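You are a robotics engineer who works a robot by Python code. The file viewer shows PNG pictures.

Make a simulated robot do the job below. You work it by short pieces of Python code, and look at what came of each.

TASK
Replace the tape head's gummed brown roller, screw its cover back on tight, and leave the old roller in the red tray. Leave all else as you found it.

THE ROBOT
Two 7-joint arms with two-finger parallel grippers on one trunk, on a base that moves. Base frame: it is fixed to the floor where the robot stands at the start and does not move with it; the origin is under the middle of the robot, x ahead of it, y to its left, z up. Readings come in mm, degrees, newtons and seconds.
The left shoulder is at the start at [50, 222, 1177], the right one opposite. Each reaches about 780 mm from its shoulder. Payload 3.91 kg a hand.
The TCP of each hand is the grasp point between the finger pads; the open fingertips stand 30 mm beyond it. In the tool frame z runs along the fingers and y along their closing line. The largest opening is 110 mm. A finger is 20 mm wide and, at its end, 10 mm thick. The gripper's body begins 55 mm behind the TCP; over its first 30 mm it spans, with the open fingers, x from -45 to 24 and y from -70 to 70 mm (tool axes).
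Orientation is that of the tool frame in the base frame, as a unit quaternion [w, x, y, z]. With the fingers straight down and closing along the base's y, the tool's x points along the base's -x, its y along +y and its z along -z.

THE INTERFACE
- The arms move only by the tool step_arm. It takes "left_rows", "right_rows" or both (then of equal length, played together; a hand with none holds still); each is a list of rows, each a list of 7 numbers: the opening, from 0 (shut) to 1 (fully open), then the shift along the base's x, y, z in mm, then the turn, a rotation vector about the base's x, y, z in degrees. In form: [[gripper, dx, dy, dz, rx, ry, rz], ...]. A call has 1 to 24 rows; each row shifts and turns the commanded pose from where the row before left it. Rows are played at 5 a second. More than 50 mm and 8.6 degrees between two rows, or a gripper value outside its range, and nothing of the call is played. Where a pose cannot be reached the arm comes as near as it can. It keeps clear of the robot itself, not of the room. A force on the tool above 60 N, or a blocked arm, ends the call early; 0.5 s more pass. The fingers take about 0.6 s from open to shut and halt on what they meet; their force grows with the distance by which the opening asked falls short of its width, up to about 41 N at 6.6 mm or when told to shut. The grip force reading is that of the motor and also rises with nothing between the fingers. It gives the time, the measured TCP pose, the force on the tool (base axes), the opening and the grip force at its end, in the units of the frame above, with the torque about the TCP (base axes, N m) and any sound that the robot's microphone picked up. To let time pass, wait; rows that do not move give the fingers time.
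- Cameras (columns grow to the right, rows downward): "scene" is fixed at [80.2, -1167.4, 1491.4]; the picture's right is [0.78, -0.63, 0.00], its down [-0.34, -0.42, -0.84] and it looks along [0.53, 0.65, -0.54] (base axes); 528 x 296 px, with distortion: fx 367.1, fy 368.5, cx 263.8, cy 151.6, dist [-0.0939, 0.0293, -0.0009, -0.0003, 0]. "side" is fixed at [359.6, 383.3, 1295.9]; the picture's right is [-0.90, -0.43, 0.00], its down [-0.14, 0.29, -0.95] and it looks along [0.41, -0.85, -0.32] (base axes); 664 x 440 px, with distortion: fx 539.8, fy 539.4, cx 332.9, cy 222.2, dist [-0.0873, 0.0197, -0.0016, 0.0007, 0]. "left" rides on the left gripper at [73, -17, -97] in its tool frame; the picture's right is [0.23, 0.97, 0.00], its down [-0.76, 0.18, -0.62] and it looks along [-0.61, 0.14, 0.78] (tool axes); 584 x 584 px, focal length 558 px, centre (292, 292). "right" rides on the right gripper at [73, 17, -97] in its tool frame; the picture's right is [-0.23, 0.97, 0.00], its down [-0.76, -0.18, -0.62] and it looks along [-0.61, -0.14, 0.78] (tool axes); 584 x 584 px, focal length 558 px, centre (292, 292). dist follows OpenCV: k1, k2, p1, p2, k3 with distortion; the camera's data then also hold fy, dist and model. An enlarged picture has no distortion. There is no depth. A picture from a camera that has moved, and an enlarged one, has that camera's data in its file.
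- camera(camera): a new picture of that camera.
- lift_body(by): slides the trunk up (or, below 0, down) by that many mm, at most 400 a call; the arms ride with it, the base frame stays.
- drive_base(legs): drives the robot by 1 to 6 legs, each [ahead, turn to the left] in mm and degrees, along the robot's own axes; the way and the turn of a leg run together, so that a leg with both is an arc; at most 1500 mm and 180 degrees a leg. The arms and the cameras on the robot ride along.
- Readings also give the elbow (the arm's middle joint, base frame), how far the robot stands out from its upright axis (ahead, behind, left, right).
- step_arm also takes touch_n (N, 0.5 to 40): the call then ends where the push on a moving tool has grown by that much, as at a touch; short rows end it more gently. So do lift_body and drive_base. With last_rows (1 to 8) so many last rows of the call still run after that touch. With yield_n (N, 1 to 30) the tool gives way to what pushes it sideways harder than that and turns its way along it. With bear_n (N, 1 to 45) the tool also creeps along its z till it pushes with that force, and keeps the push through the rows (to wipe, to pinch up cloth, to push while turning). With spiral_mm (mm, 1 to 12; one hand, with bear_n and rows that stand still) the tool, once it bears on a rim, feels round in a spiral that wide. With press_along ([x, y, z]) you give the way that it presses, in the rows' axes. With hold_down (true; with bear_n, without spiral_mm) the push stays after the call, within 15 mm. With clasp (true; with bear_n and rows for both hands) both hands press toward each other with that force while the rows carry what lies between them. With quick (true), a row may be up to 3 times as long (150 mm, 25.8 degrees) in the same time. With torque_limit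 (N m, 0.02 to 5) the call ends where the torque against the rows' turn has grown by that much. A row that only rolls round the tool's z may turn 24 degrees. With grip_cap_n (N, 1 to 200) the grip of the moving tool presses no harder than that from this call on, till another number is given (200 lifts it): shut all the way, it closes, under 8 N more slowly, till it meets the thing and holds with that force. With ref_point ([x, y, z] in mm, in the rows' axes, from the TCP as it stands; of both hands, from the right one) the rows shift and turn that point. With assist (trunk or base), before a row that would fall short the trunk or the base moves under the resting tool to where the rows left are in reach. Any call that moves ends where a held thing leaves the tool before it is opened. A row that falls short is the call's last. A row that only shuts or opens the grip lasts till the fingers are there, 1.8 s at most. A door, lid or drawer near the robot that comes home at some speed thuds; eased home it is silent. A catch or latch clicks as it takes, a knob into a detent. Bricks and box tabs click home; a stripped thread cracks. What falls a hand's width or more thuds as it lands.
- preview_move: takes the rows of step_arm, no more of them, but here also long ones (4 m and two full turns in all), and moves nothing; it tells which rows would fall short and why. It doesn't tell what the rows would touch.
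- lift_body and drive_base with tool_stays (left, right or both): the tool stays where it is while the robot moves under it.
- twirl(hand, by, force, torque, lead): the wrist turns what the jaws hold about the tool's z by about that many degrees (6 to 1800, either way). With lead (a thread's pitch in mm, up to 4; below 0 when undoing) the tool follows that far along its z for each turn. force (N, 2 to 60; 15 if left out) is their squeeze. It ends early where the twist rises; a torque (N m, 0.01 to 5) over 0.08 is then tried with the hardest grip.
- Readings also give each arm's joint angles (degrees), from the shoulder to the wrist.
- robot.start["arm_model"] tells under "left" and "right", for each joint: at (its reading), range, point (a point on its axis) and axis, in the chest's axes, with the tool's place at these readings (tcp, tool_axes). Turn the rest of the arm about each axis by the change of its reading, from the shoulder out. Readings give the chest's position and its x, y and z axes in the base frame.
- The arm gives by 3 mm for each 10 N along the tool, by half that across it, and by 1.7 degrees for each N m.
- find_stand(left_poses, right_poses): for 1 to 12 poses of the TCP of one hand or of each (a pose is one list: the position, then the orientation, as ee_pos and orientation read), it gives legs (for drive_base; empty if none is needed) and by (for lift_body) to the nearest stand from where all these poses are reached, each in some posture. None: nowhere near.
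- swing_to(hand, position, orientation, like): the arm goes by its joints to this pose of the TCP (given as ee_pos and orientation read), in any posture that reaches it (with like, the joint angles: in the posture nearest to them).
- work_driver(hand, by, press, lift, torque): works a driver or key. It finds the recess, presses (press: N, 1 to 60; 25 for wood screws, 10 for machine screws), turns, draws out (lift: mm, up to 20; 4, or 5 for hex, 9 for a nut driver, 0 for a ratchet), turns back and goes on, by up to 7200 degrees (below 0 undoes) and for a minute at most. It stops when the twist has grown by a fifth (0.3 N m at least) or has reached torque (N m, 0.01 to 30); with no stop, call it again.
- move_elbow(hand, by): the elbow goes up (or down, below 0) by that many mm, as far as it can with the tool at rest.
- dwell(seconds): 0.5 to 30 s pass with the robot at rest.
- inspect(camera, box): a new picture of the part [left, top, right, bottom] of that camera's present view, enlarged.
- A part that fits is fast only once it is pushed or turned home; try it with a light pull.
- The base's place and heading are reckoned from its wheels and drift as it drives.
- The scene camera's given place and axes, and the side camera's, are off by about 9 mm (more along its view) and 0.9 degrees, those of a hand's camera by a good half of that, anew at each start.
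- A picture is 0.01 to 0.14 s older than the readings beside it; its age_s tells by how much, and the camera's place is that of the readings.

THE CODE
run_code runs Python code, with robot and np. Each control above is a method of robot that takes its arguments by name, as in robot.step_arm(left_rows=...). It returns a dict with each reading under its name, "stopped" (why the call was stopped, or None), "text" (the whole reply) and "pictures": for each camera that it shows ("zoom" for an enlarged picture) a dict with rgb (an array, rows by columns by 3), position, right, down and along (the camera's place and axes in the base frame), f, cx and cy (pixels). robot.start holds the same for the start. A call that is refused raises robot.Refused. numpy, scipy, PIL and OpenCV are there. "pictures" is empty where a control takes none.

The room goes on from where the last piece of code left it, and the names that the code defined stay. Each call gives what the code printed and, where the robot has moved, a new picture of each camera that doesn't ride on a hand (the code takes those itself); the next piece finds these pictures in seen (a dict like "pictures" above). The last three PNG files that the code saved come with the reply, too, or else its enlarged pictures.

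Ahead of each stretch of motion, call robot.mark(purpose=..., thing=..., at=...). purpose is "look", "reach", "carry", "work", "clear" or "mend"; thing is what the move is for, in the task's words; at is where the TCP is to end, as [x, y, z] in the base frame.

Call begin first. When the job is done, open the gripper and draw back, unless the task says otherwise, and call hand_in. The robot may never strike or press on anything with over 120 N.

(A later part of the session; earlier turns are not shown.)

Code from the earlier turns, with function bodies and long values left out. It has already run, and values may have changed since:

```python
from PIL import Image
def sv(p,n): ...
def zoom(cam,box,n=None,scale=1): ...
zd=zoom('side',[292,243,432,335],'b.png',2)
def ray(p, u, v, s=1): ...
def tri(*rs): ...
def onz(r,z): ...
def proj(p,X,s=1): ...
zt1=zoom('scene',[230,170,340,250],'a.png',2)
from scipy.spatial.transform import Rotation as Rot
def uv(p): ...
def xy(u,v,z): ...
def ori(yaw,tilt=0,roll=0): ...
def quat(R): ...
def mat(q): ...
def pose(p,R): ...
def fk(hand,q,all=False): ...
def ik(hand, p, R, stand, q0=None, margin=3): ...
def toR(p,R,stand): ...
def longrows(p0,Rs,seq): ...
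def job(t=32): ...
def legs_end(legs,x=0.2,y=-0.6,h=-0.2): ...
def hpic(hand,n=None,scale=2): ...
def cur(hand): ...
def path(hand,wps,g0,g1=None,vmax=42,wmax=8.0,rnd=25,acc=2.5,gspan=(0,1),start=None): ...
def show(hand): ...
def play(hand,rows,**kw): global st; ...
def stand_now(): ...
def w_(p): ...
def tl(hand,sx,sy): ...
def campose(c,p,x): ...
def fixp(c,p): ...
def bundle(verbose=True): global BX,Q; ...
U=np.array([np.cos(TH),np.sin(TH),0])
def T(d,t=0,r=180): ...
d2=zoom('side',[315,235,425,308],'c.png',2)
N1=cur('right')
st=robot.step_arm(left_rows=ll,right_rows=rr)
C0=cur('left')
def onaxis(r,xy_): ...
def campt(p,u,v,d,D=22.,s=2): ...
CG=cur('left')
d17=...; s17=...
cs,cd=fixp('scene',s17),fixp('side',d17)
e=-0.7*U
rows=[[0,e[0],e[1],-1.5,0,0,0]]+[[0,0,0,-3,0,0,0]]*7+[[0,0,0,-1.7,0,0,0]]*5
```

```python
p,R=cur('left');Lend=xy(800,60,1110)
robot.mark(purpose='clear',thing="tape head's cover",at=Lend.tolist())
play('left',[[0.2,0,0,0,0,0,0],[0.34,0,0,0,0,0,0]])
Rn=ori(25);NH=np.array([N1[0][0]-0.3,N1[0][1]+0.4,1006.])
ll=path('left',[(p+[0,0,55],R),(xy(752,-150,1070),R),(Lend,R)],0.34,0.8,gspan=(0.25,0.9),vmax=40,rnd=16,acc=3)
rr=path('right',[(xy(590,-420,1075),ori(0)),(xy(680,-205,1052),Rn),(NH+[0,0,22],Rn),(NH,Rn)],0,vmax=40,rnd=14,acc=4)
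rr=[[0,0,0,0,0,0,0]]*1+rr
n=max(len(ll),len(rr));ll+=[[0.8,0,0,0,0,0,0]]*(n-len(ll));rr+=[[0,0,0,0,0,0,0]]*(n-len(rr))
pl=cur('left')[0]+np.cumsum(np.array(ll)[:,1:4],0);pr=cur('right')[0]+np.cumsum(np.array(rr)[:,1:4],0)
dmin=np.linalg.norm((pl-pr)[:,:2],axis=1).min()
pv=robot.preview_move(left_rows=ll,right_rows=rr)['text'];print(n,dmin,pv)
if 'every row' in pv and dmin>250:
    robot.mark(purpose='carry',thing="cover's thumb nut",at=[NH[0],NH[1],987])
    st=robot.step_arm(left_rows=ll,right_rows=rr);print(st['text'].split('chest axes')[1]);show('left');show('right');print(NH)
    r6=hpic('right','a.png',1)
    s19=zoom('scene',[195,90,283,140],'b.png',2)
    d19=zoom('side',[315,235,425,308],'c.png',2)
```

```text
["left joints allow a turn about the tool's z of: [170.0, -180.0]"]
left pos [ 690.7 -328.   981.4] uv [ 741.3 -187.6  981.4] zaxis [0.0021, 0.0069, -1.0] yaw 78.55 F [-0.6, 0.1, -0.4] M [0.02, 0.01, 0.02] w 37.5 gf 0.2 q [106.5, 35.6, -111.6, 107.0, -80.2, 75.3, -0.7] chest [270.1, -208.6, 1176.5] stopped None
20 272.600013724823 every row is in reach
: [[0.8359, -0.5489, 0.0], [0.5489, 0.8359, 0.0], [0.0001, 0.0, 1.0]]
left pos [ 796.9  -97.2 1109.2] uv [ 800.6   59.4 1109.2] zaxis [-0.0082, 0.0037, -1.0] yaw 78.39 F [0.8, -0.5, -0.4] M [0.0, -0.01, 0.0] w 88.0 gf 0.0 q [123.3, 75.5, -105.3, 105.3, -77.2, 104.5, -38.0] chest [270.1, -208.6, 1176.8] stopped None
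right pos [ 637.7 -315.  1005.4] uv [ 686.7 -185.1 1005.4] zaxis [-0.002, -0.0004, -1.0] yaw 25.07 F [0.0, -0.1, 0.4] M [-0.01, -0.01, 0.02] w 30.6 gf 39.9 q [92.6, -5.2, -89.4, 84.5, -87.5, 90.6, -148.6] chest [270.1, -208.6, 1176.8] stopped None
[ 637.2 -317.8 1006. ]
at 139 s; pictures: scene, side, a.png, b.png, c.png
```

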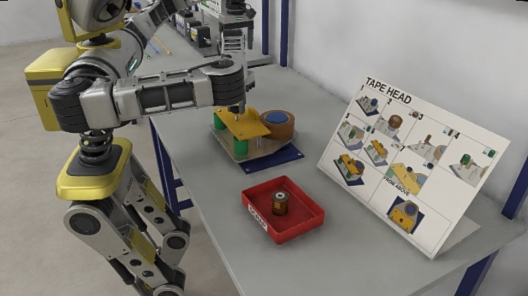

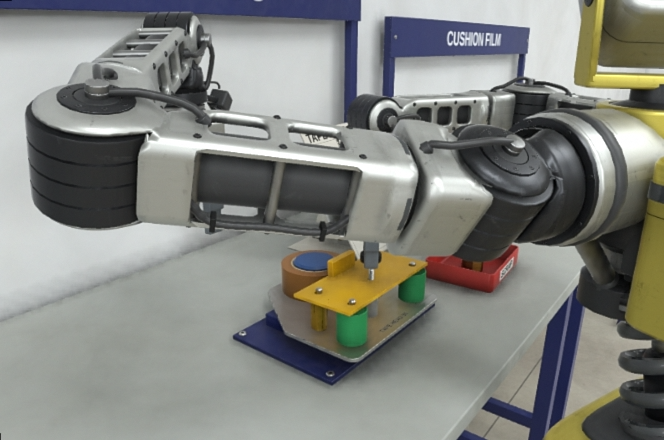

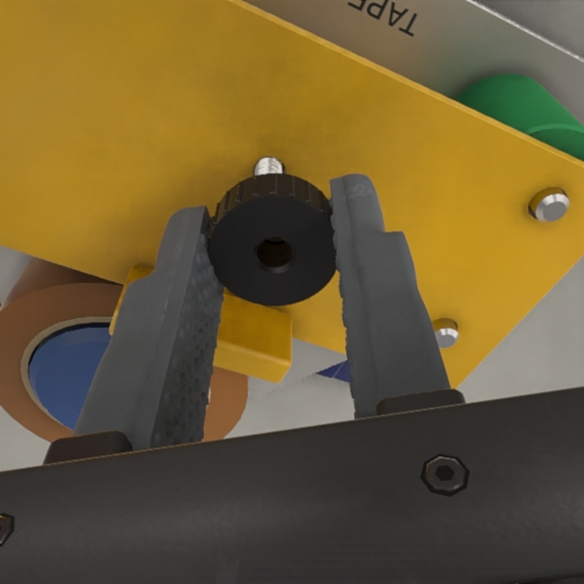

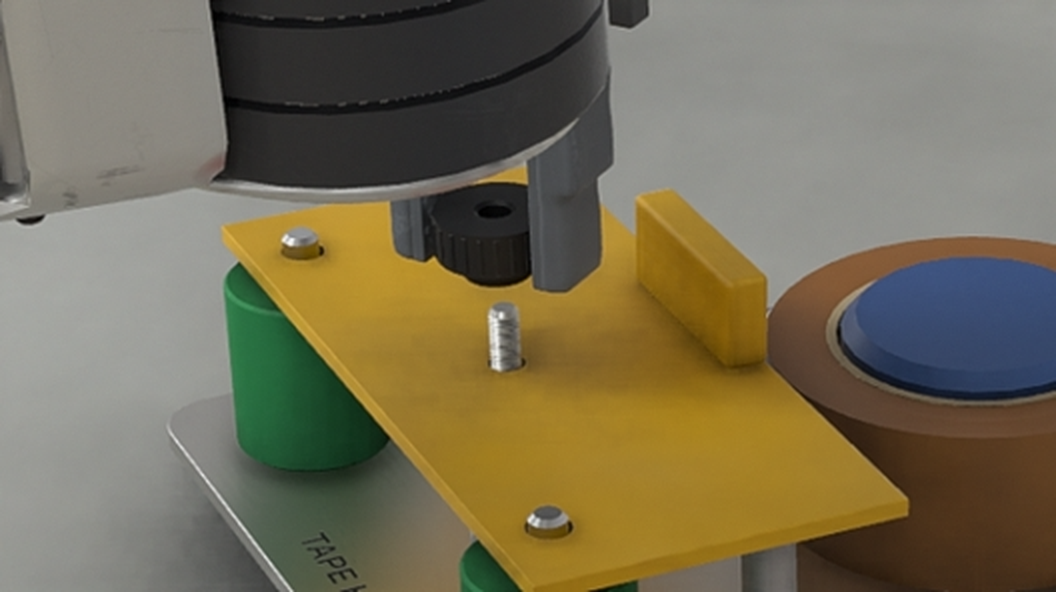

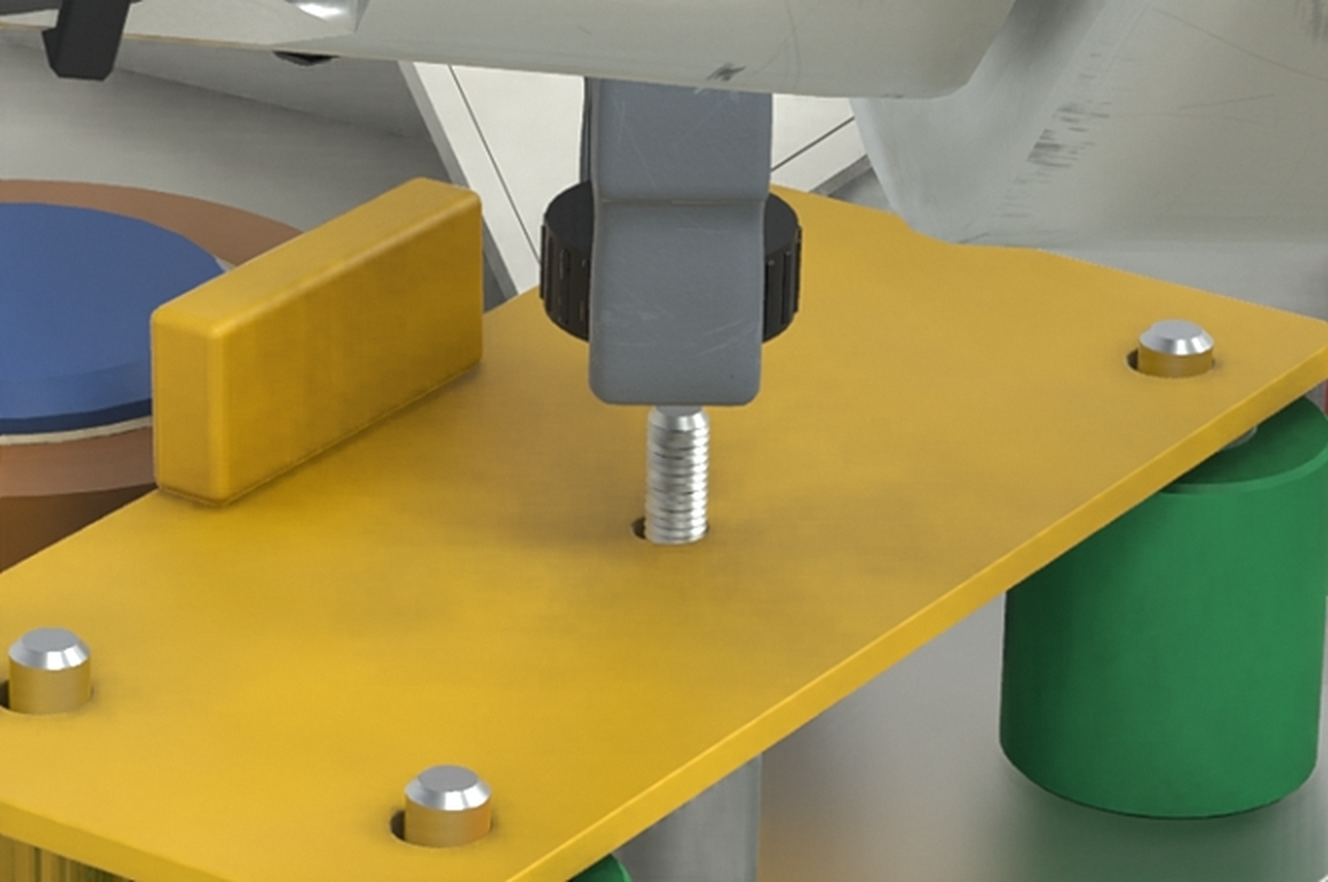

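```python
cs,cd=fixp('scene',s19),fixp('side',d19)
X,e=tri(ray(cs,495,209,2),ray(cd,672,224,2));print(X,e,X-Q['stud'],X-Q['nut'])
c=fixp('right',r6);print(onz(ray(c,275.5,256),X[2]), onz(ray(c,552,208),952)-Q['pinG'])
zz=zoom('right',[195,140,355,320],'a.png')
```

```text
[ 636.8 -315.1  990.2] [0.3538643456459185, 0.3538643456460341] [ 0.3  2.5 26.4] [ 0.7  2.7 25.9]
[ 634.1 -314.7  990.2] [-3.4 -2.3  0. ]
at 139 s; pictures: a.png
```

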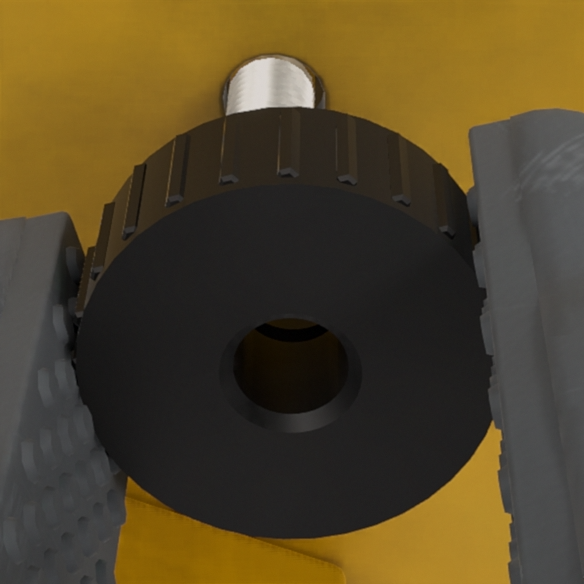

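```python
rows=[[0,-0.4,-2.0,-1.5,0,0,0],[0,-0.1,-0.6,-2,0,0,0]]+[[0,0,0,-2.2,0,0,0]]*10
play('right',rows,touch_n=5)
r7=hpic('right','a.png',1)
s20=zoom('scene',[195,90,283,140],'b.png',2)
d20=zoom('side',[315,235,425,308],'c.png',2)
```

```text
["right joints allow a turn about the tool's z of: [320.0, -20.0]", "stopped in row 12 (right hand): the force on the tool changed by as much as was asked; the commanded pose now lies on the row's line, as far along as the tool got"]
right pos [ 637.1 -319.2  985.1] uv [ 687.  -189.4  985.1] zaxis [-0.0024, 0.0015, -1.0] yaw 25.07 F [0.6, 0.0, 0.1] M [0.07, 0.01, -0.01] w 30.6 gf 39.7 q [90.6, -4.6, -91.3, 85.0, -89.2, 88.7, -148.7] chest [270.0, -208.5, 1176.7] stopped stopped in row 12 (right hand): the force on the tool changed by as much as was asked; the commanded pose now lies on the row's line, as far along as the tool got
at 142 s; pictures: scene, side, a.png, b.png, c.png
```

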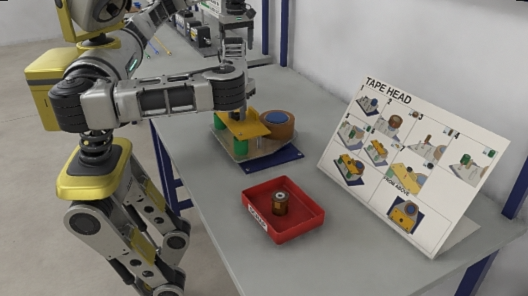

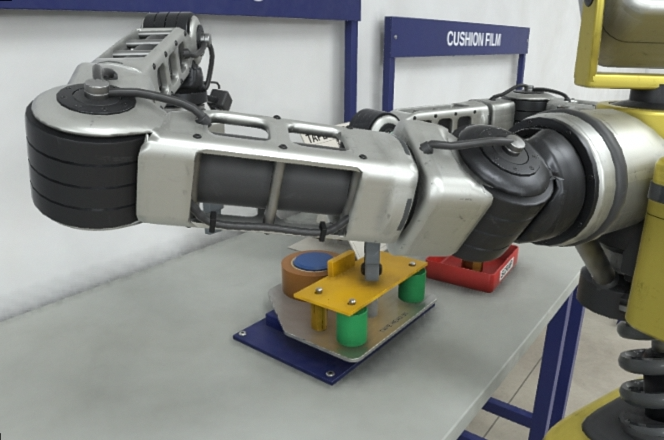

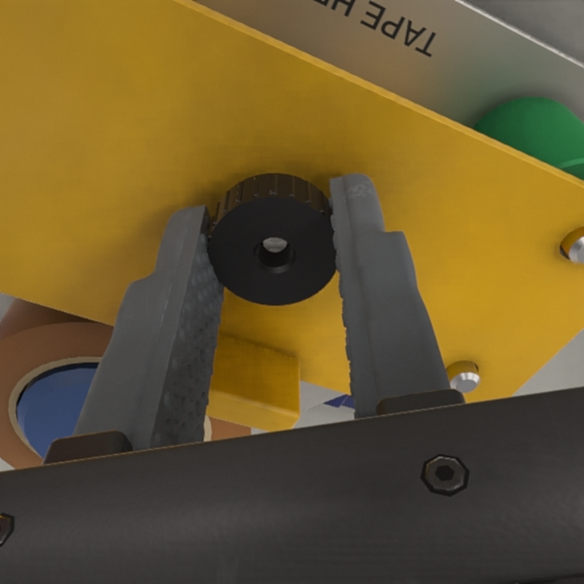

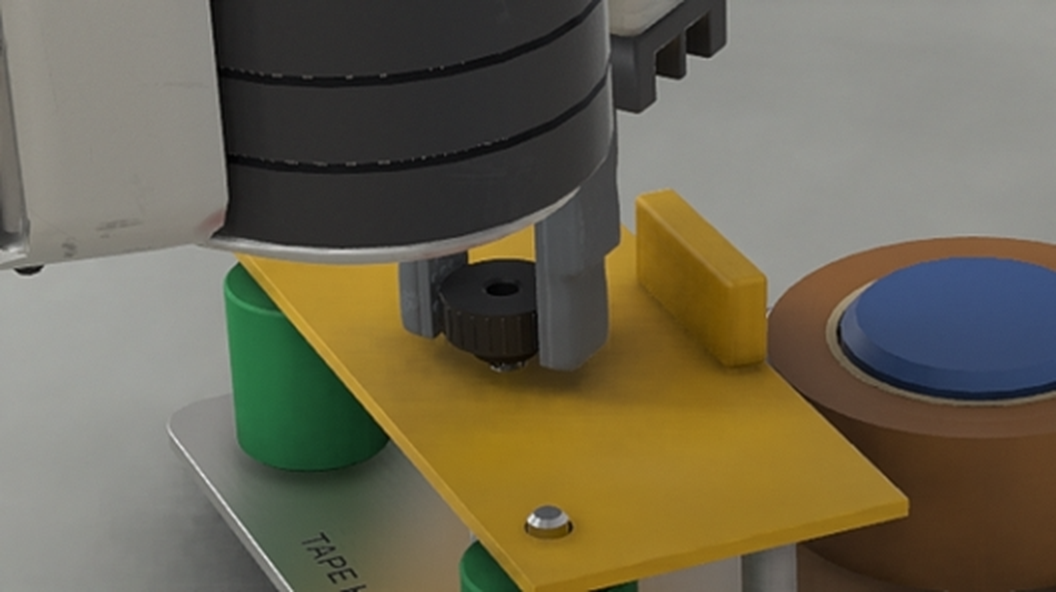

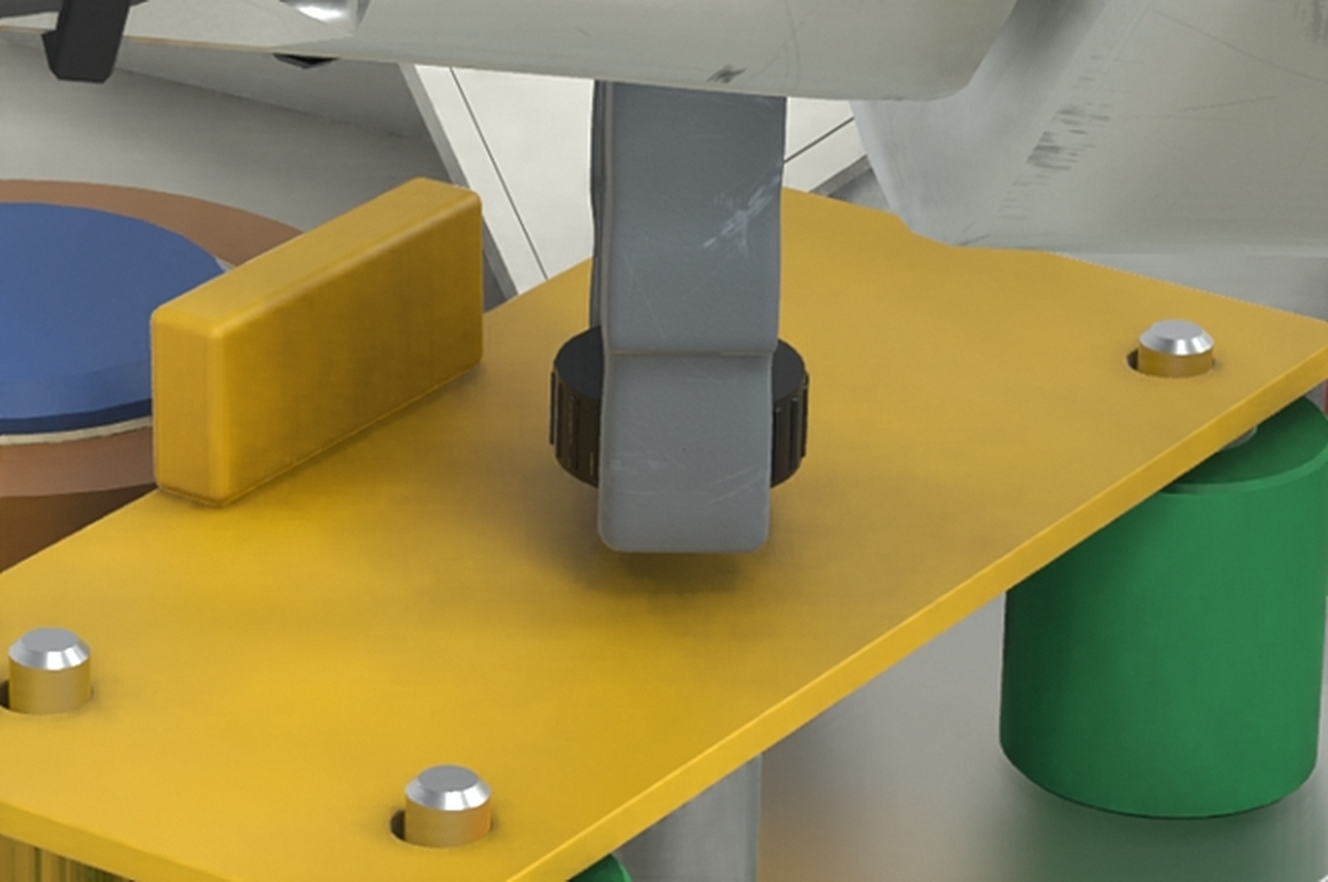

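```python
robot.mark(purpose='work',thing="cover's thumb nut",at=[637,-318.5,979.5])
st=robot.twirl(hand='right',by=1800,force=20,torque=0.8,lead=1.25);print(st['text'].split('chest axes')[1]);show('right')
r8=hpic('right','a.png',1)
s21=zoom('scene',[195,90,283,140],'b.png',2)
d21=zoom('side',[315,235,425,308],'c.png',2)
```

```text
: [[0.8359, -0.5489, 0.0], [0.5489, 0.8359, 0.0], [0.0, 0.0, 1.0]]
fingers rolled: 1520.0
strokes: 11
stopped: the twist at the wrist rose to the torque asked for
right pos [ 636.8 -318.4  978. ] uv [ 686.5 -188.6  978. ] zaxis [0.0159, 0.0025, -0.9999] yaw -176.33 F [-0.7, -0.4, 0.9] M [-0.02, 0.01, 0.0] w 47.9 gf 0.0 q [91.9, -4.3, -93.5, 85.9, -88.6, 85.9, 53.2] chest [270.1, -208.6, 1176.8] stopped the twist at the wrist rose to the torque asked for
at 204 s; pictures: scene, side, a.png, b.png, c.png
```

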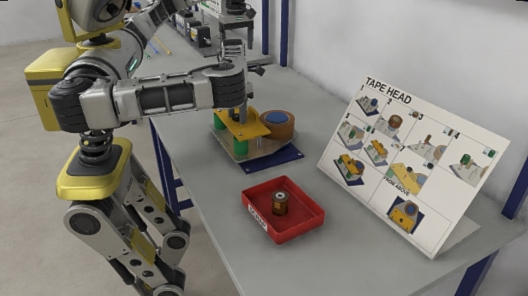

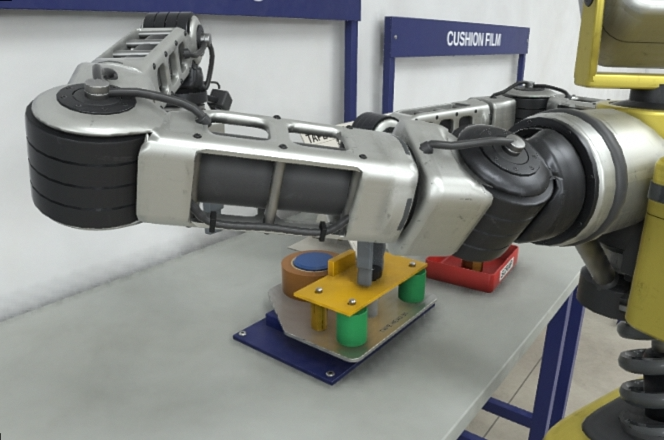

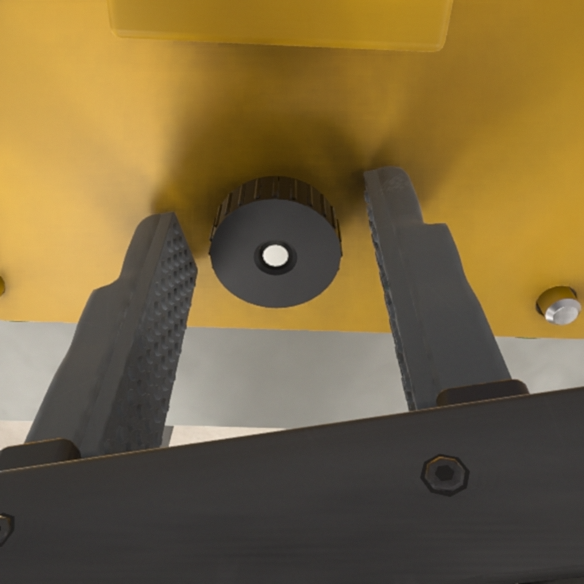

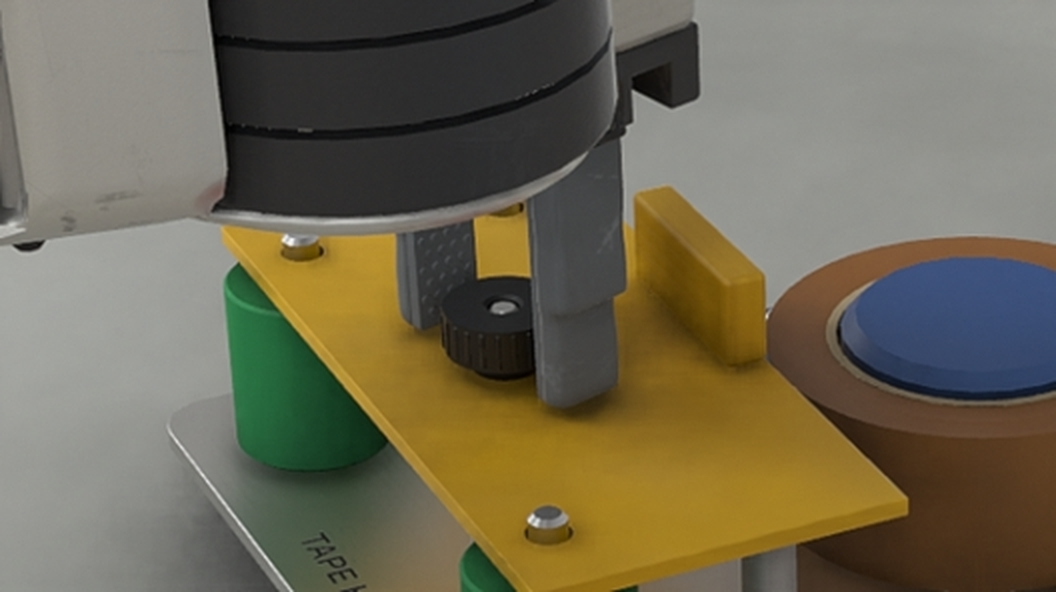

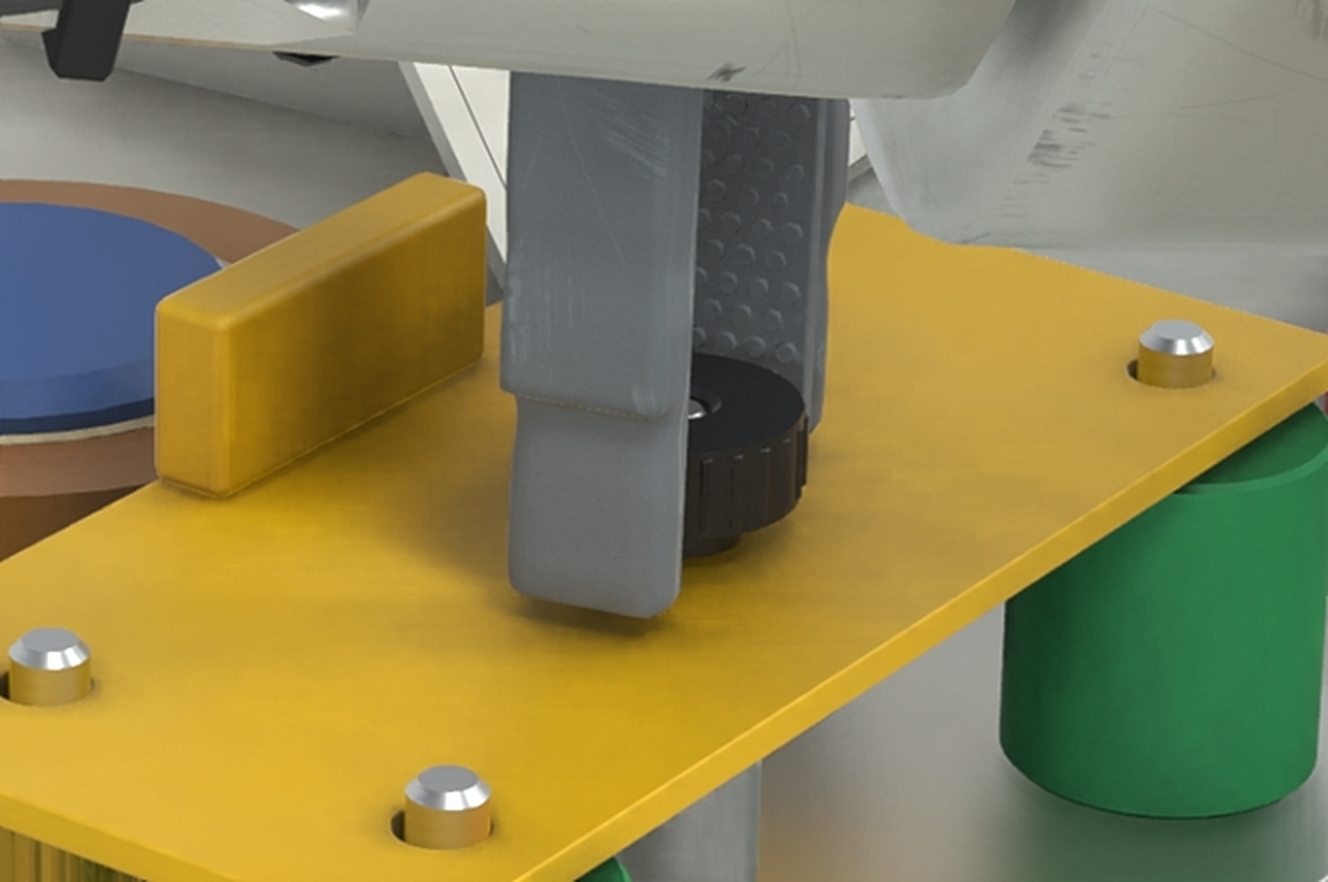

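```python
def edge(z,x,y0,y1):
    g=np.asarray(z['rgb']).astype(float).mean(2)[y0:y1,x-2:x+3].mean(1);d=np.abs(np.diff(g));i=d.argmax();w=d[max(i-1,0):i+2];return y0+(np.arange(max(i-1,0),max(i-1,0)+len(w))@w)/w.sum()
print('lower rim of the nut, before/after',[ (round(edge(d2,x,250,275),2),round(edge(d21,x,250,275),2)) for x in (378,384,390)])
p,R=cur('right');Rend=xy(570,-370,1090)
robot.mark(purpose='clear',thing="cover's thumb nut",at=Rend.tolist())
rows=path('right',[(p+[0,0,60],R),(Rend,R)],0.45,0.8,gspan=(0.25,0.9),vmax=36,rnd=14,acc=4)
pv=robot.preview_move(right_rows=rows)['text'];print(len(rows),pv)
if 'every row' in pv:
    play('right',rows)
    d22=zoom('side',[292,243,432,335]);Image.fromarray(np.hstack([zd['rgb'],d22['rgb']]).astype(np.uint8)).save('a.png')
    s22=zoom('scene',[230,170,340,250]);Image.fromarray(np.hstack([zt1['rgb'],s22['rgb']]).astype(np.uint8)).save('b.png')
    print('top rim before/after',[(round(edge(zd,x,92,112),2),round(edge(d22,x,92,112),2)) for x in (368,375,382)])
    zoom('side',[310,225,430,305],'c.png',2)
```

```text
lower rim of the nut, before/after [(np.float64(263.69), np.float64(263.84)), (np.float64(261.2), np.float64(261.58)), (np.float64(258.13), np.float64(258.95))]
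12 every row is in reach
["right joints allow a turn about the tool's z of: [160.0, -220.0]"]
right pos [ 486.8 -475.  1091.4] uv [ 569.8 -371.4 1091.4] zaxis [0.0138, 0.0064, -0.9999] yaw -176.33 F [-0.2, -1.0, 0.2] M [0.03, 0.01, 0.0] w 88.9 gf 0.1 q [101.0, 37.4, -79.6, 122.5, -73.7, 98.7, 50.2] chest [270.1, -208.6, 1176.8] stopped None
top rim before/after [(np.float64(101.25), np.float64(101.19)), (np.float64(101.23), np.float64(101.18)), (np.float64(101.24), np.float64(101.55))]
at 207 s; pictures: scene, side, a.png, b.png, c.png
```

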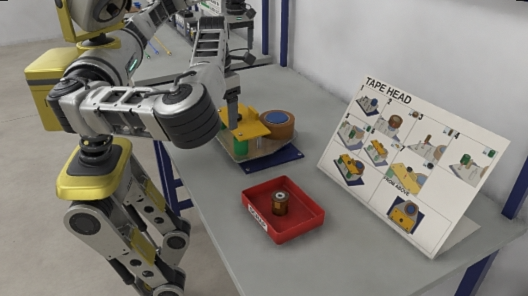

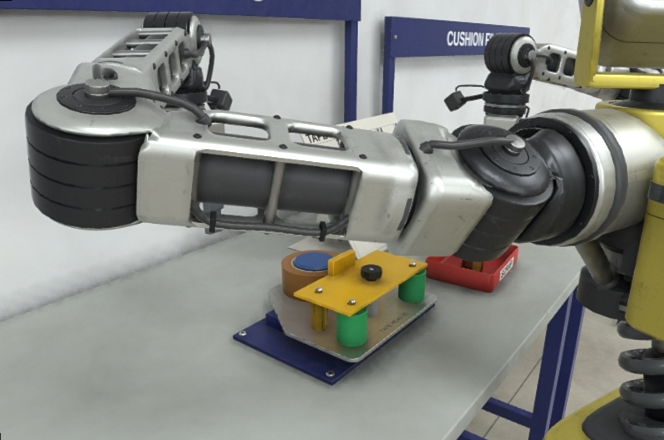

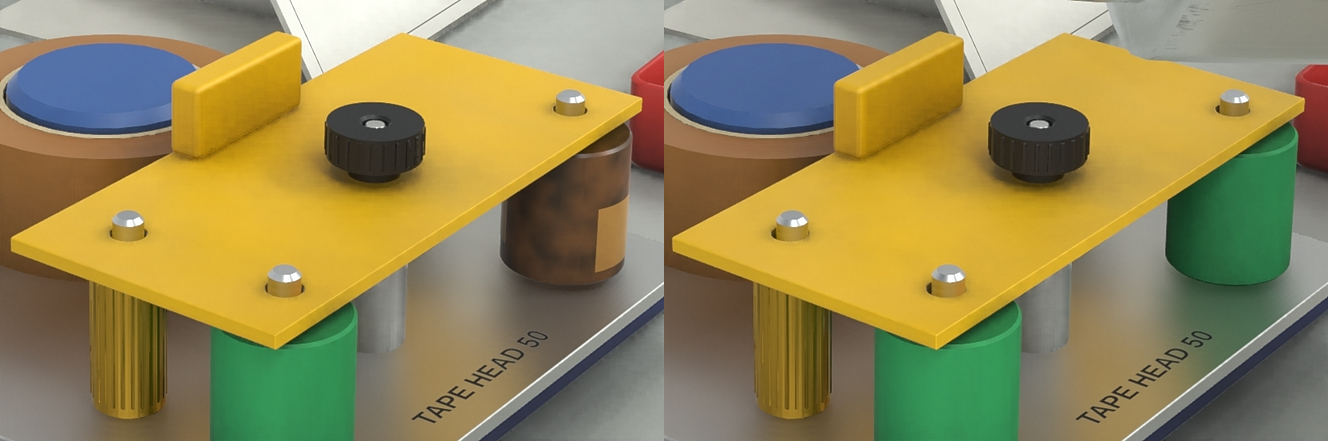

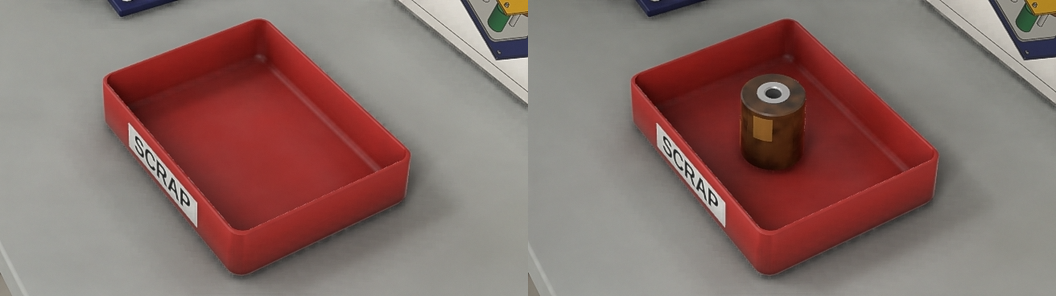

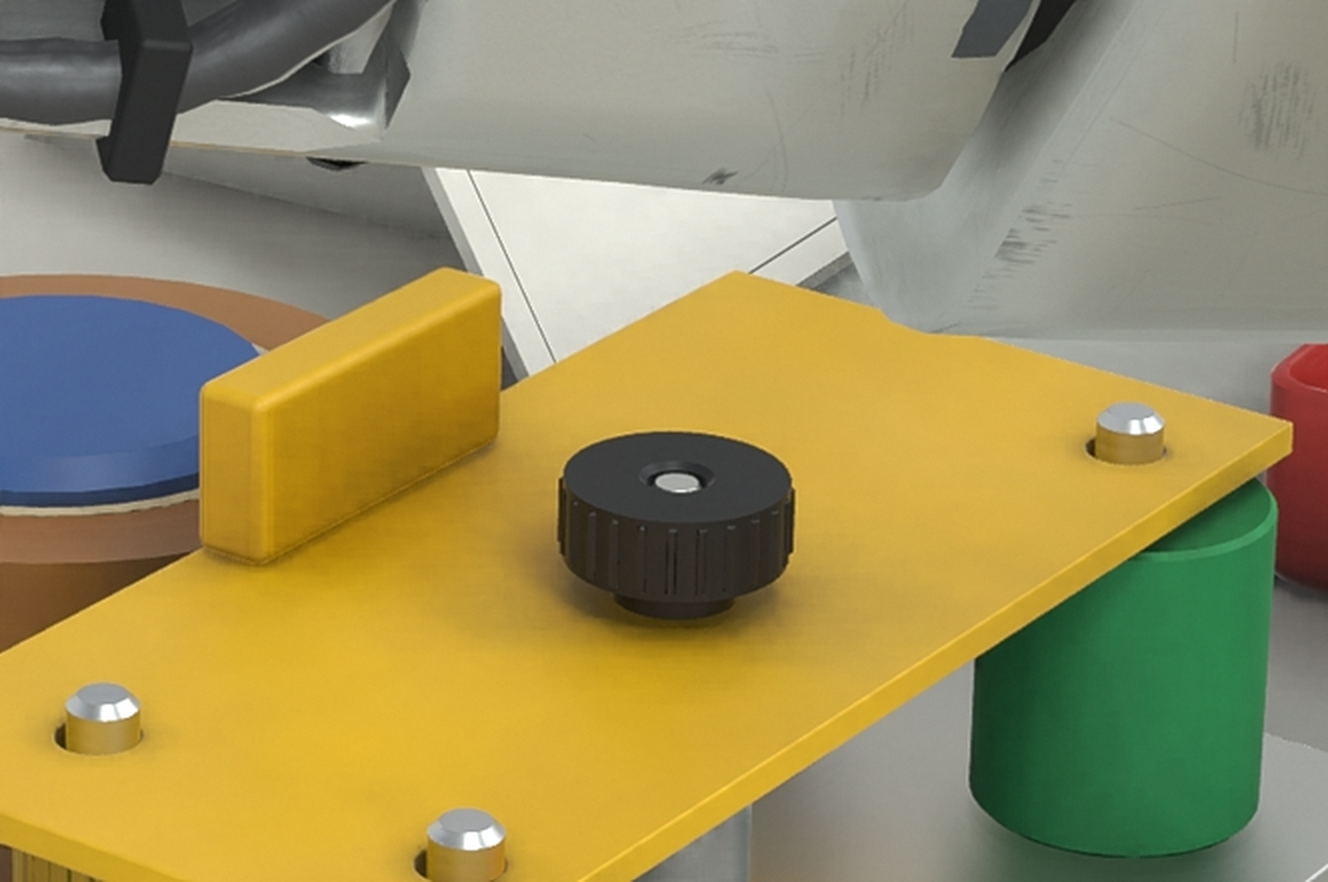

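Request:
hand_in()

```text
Handed in.
```

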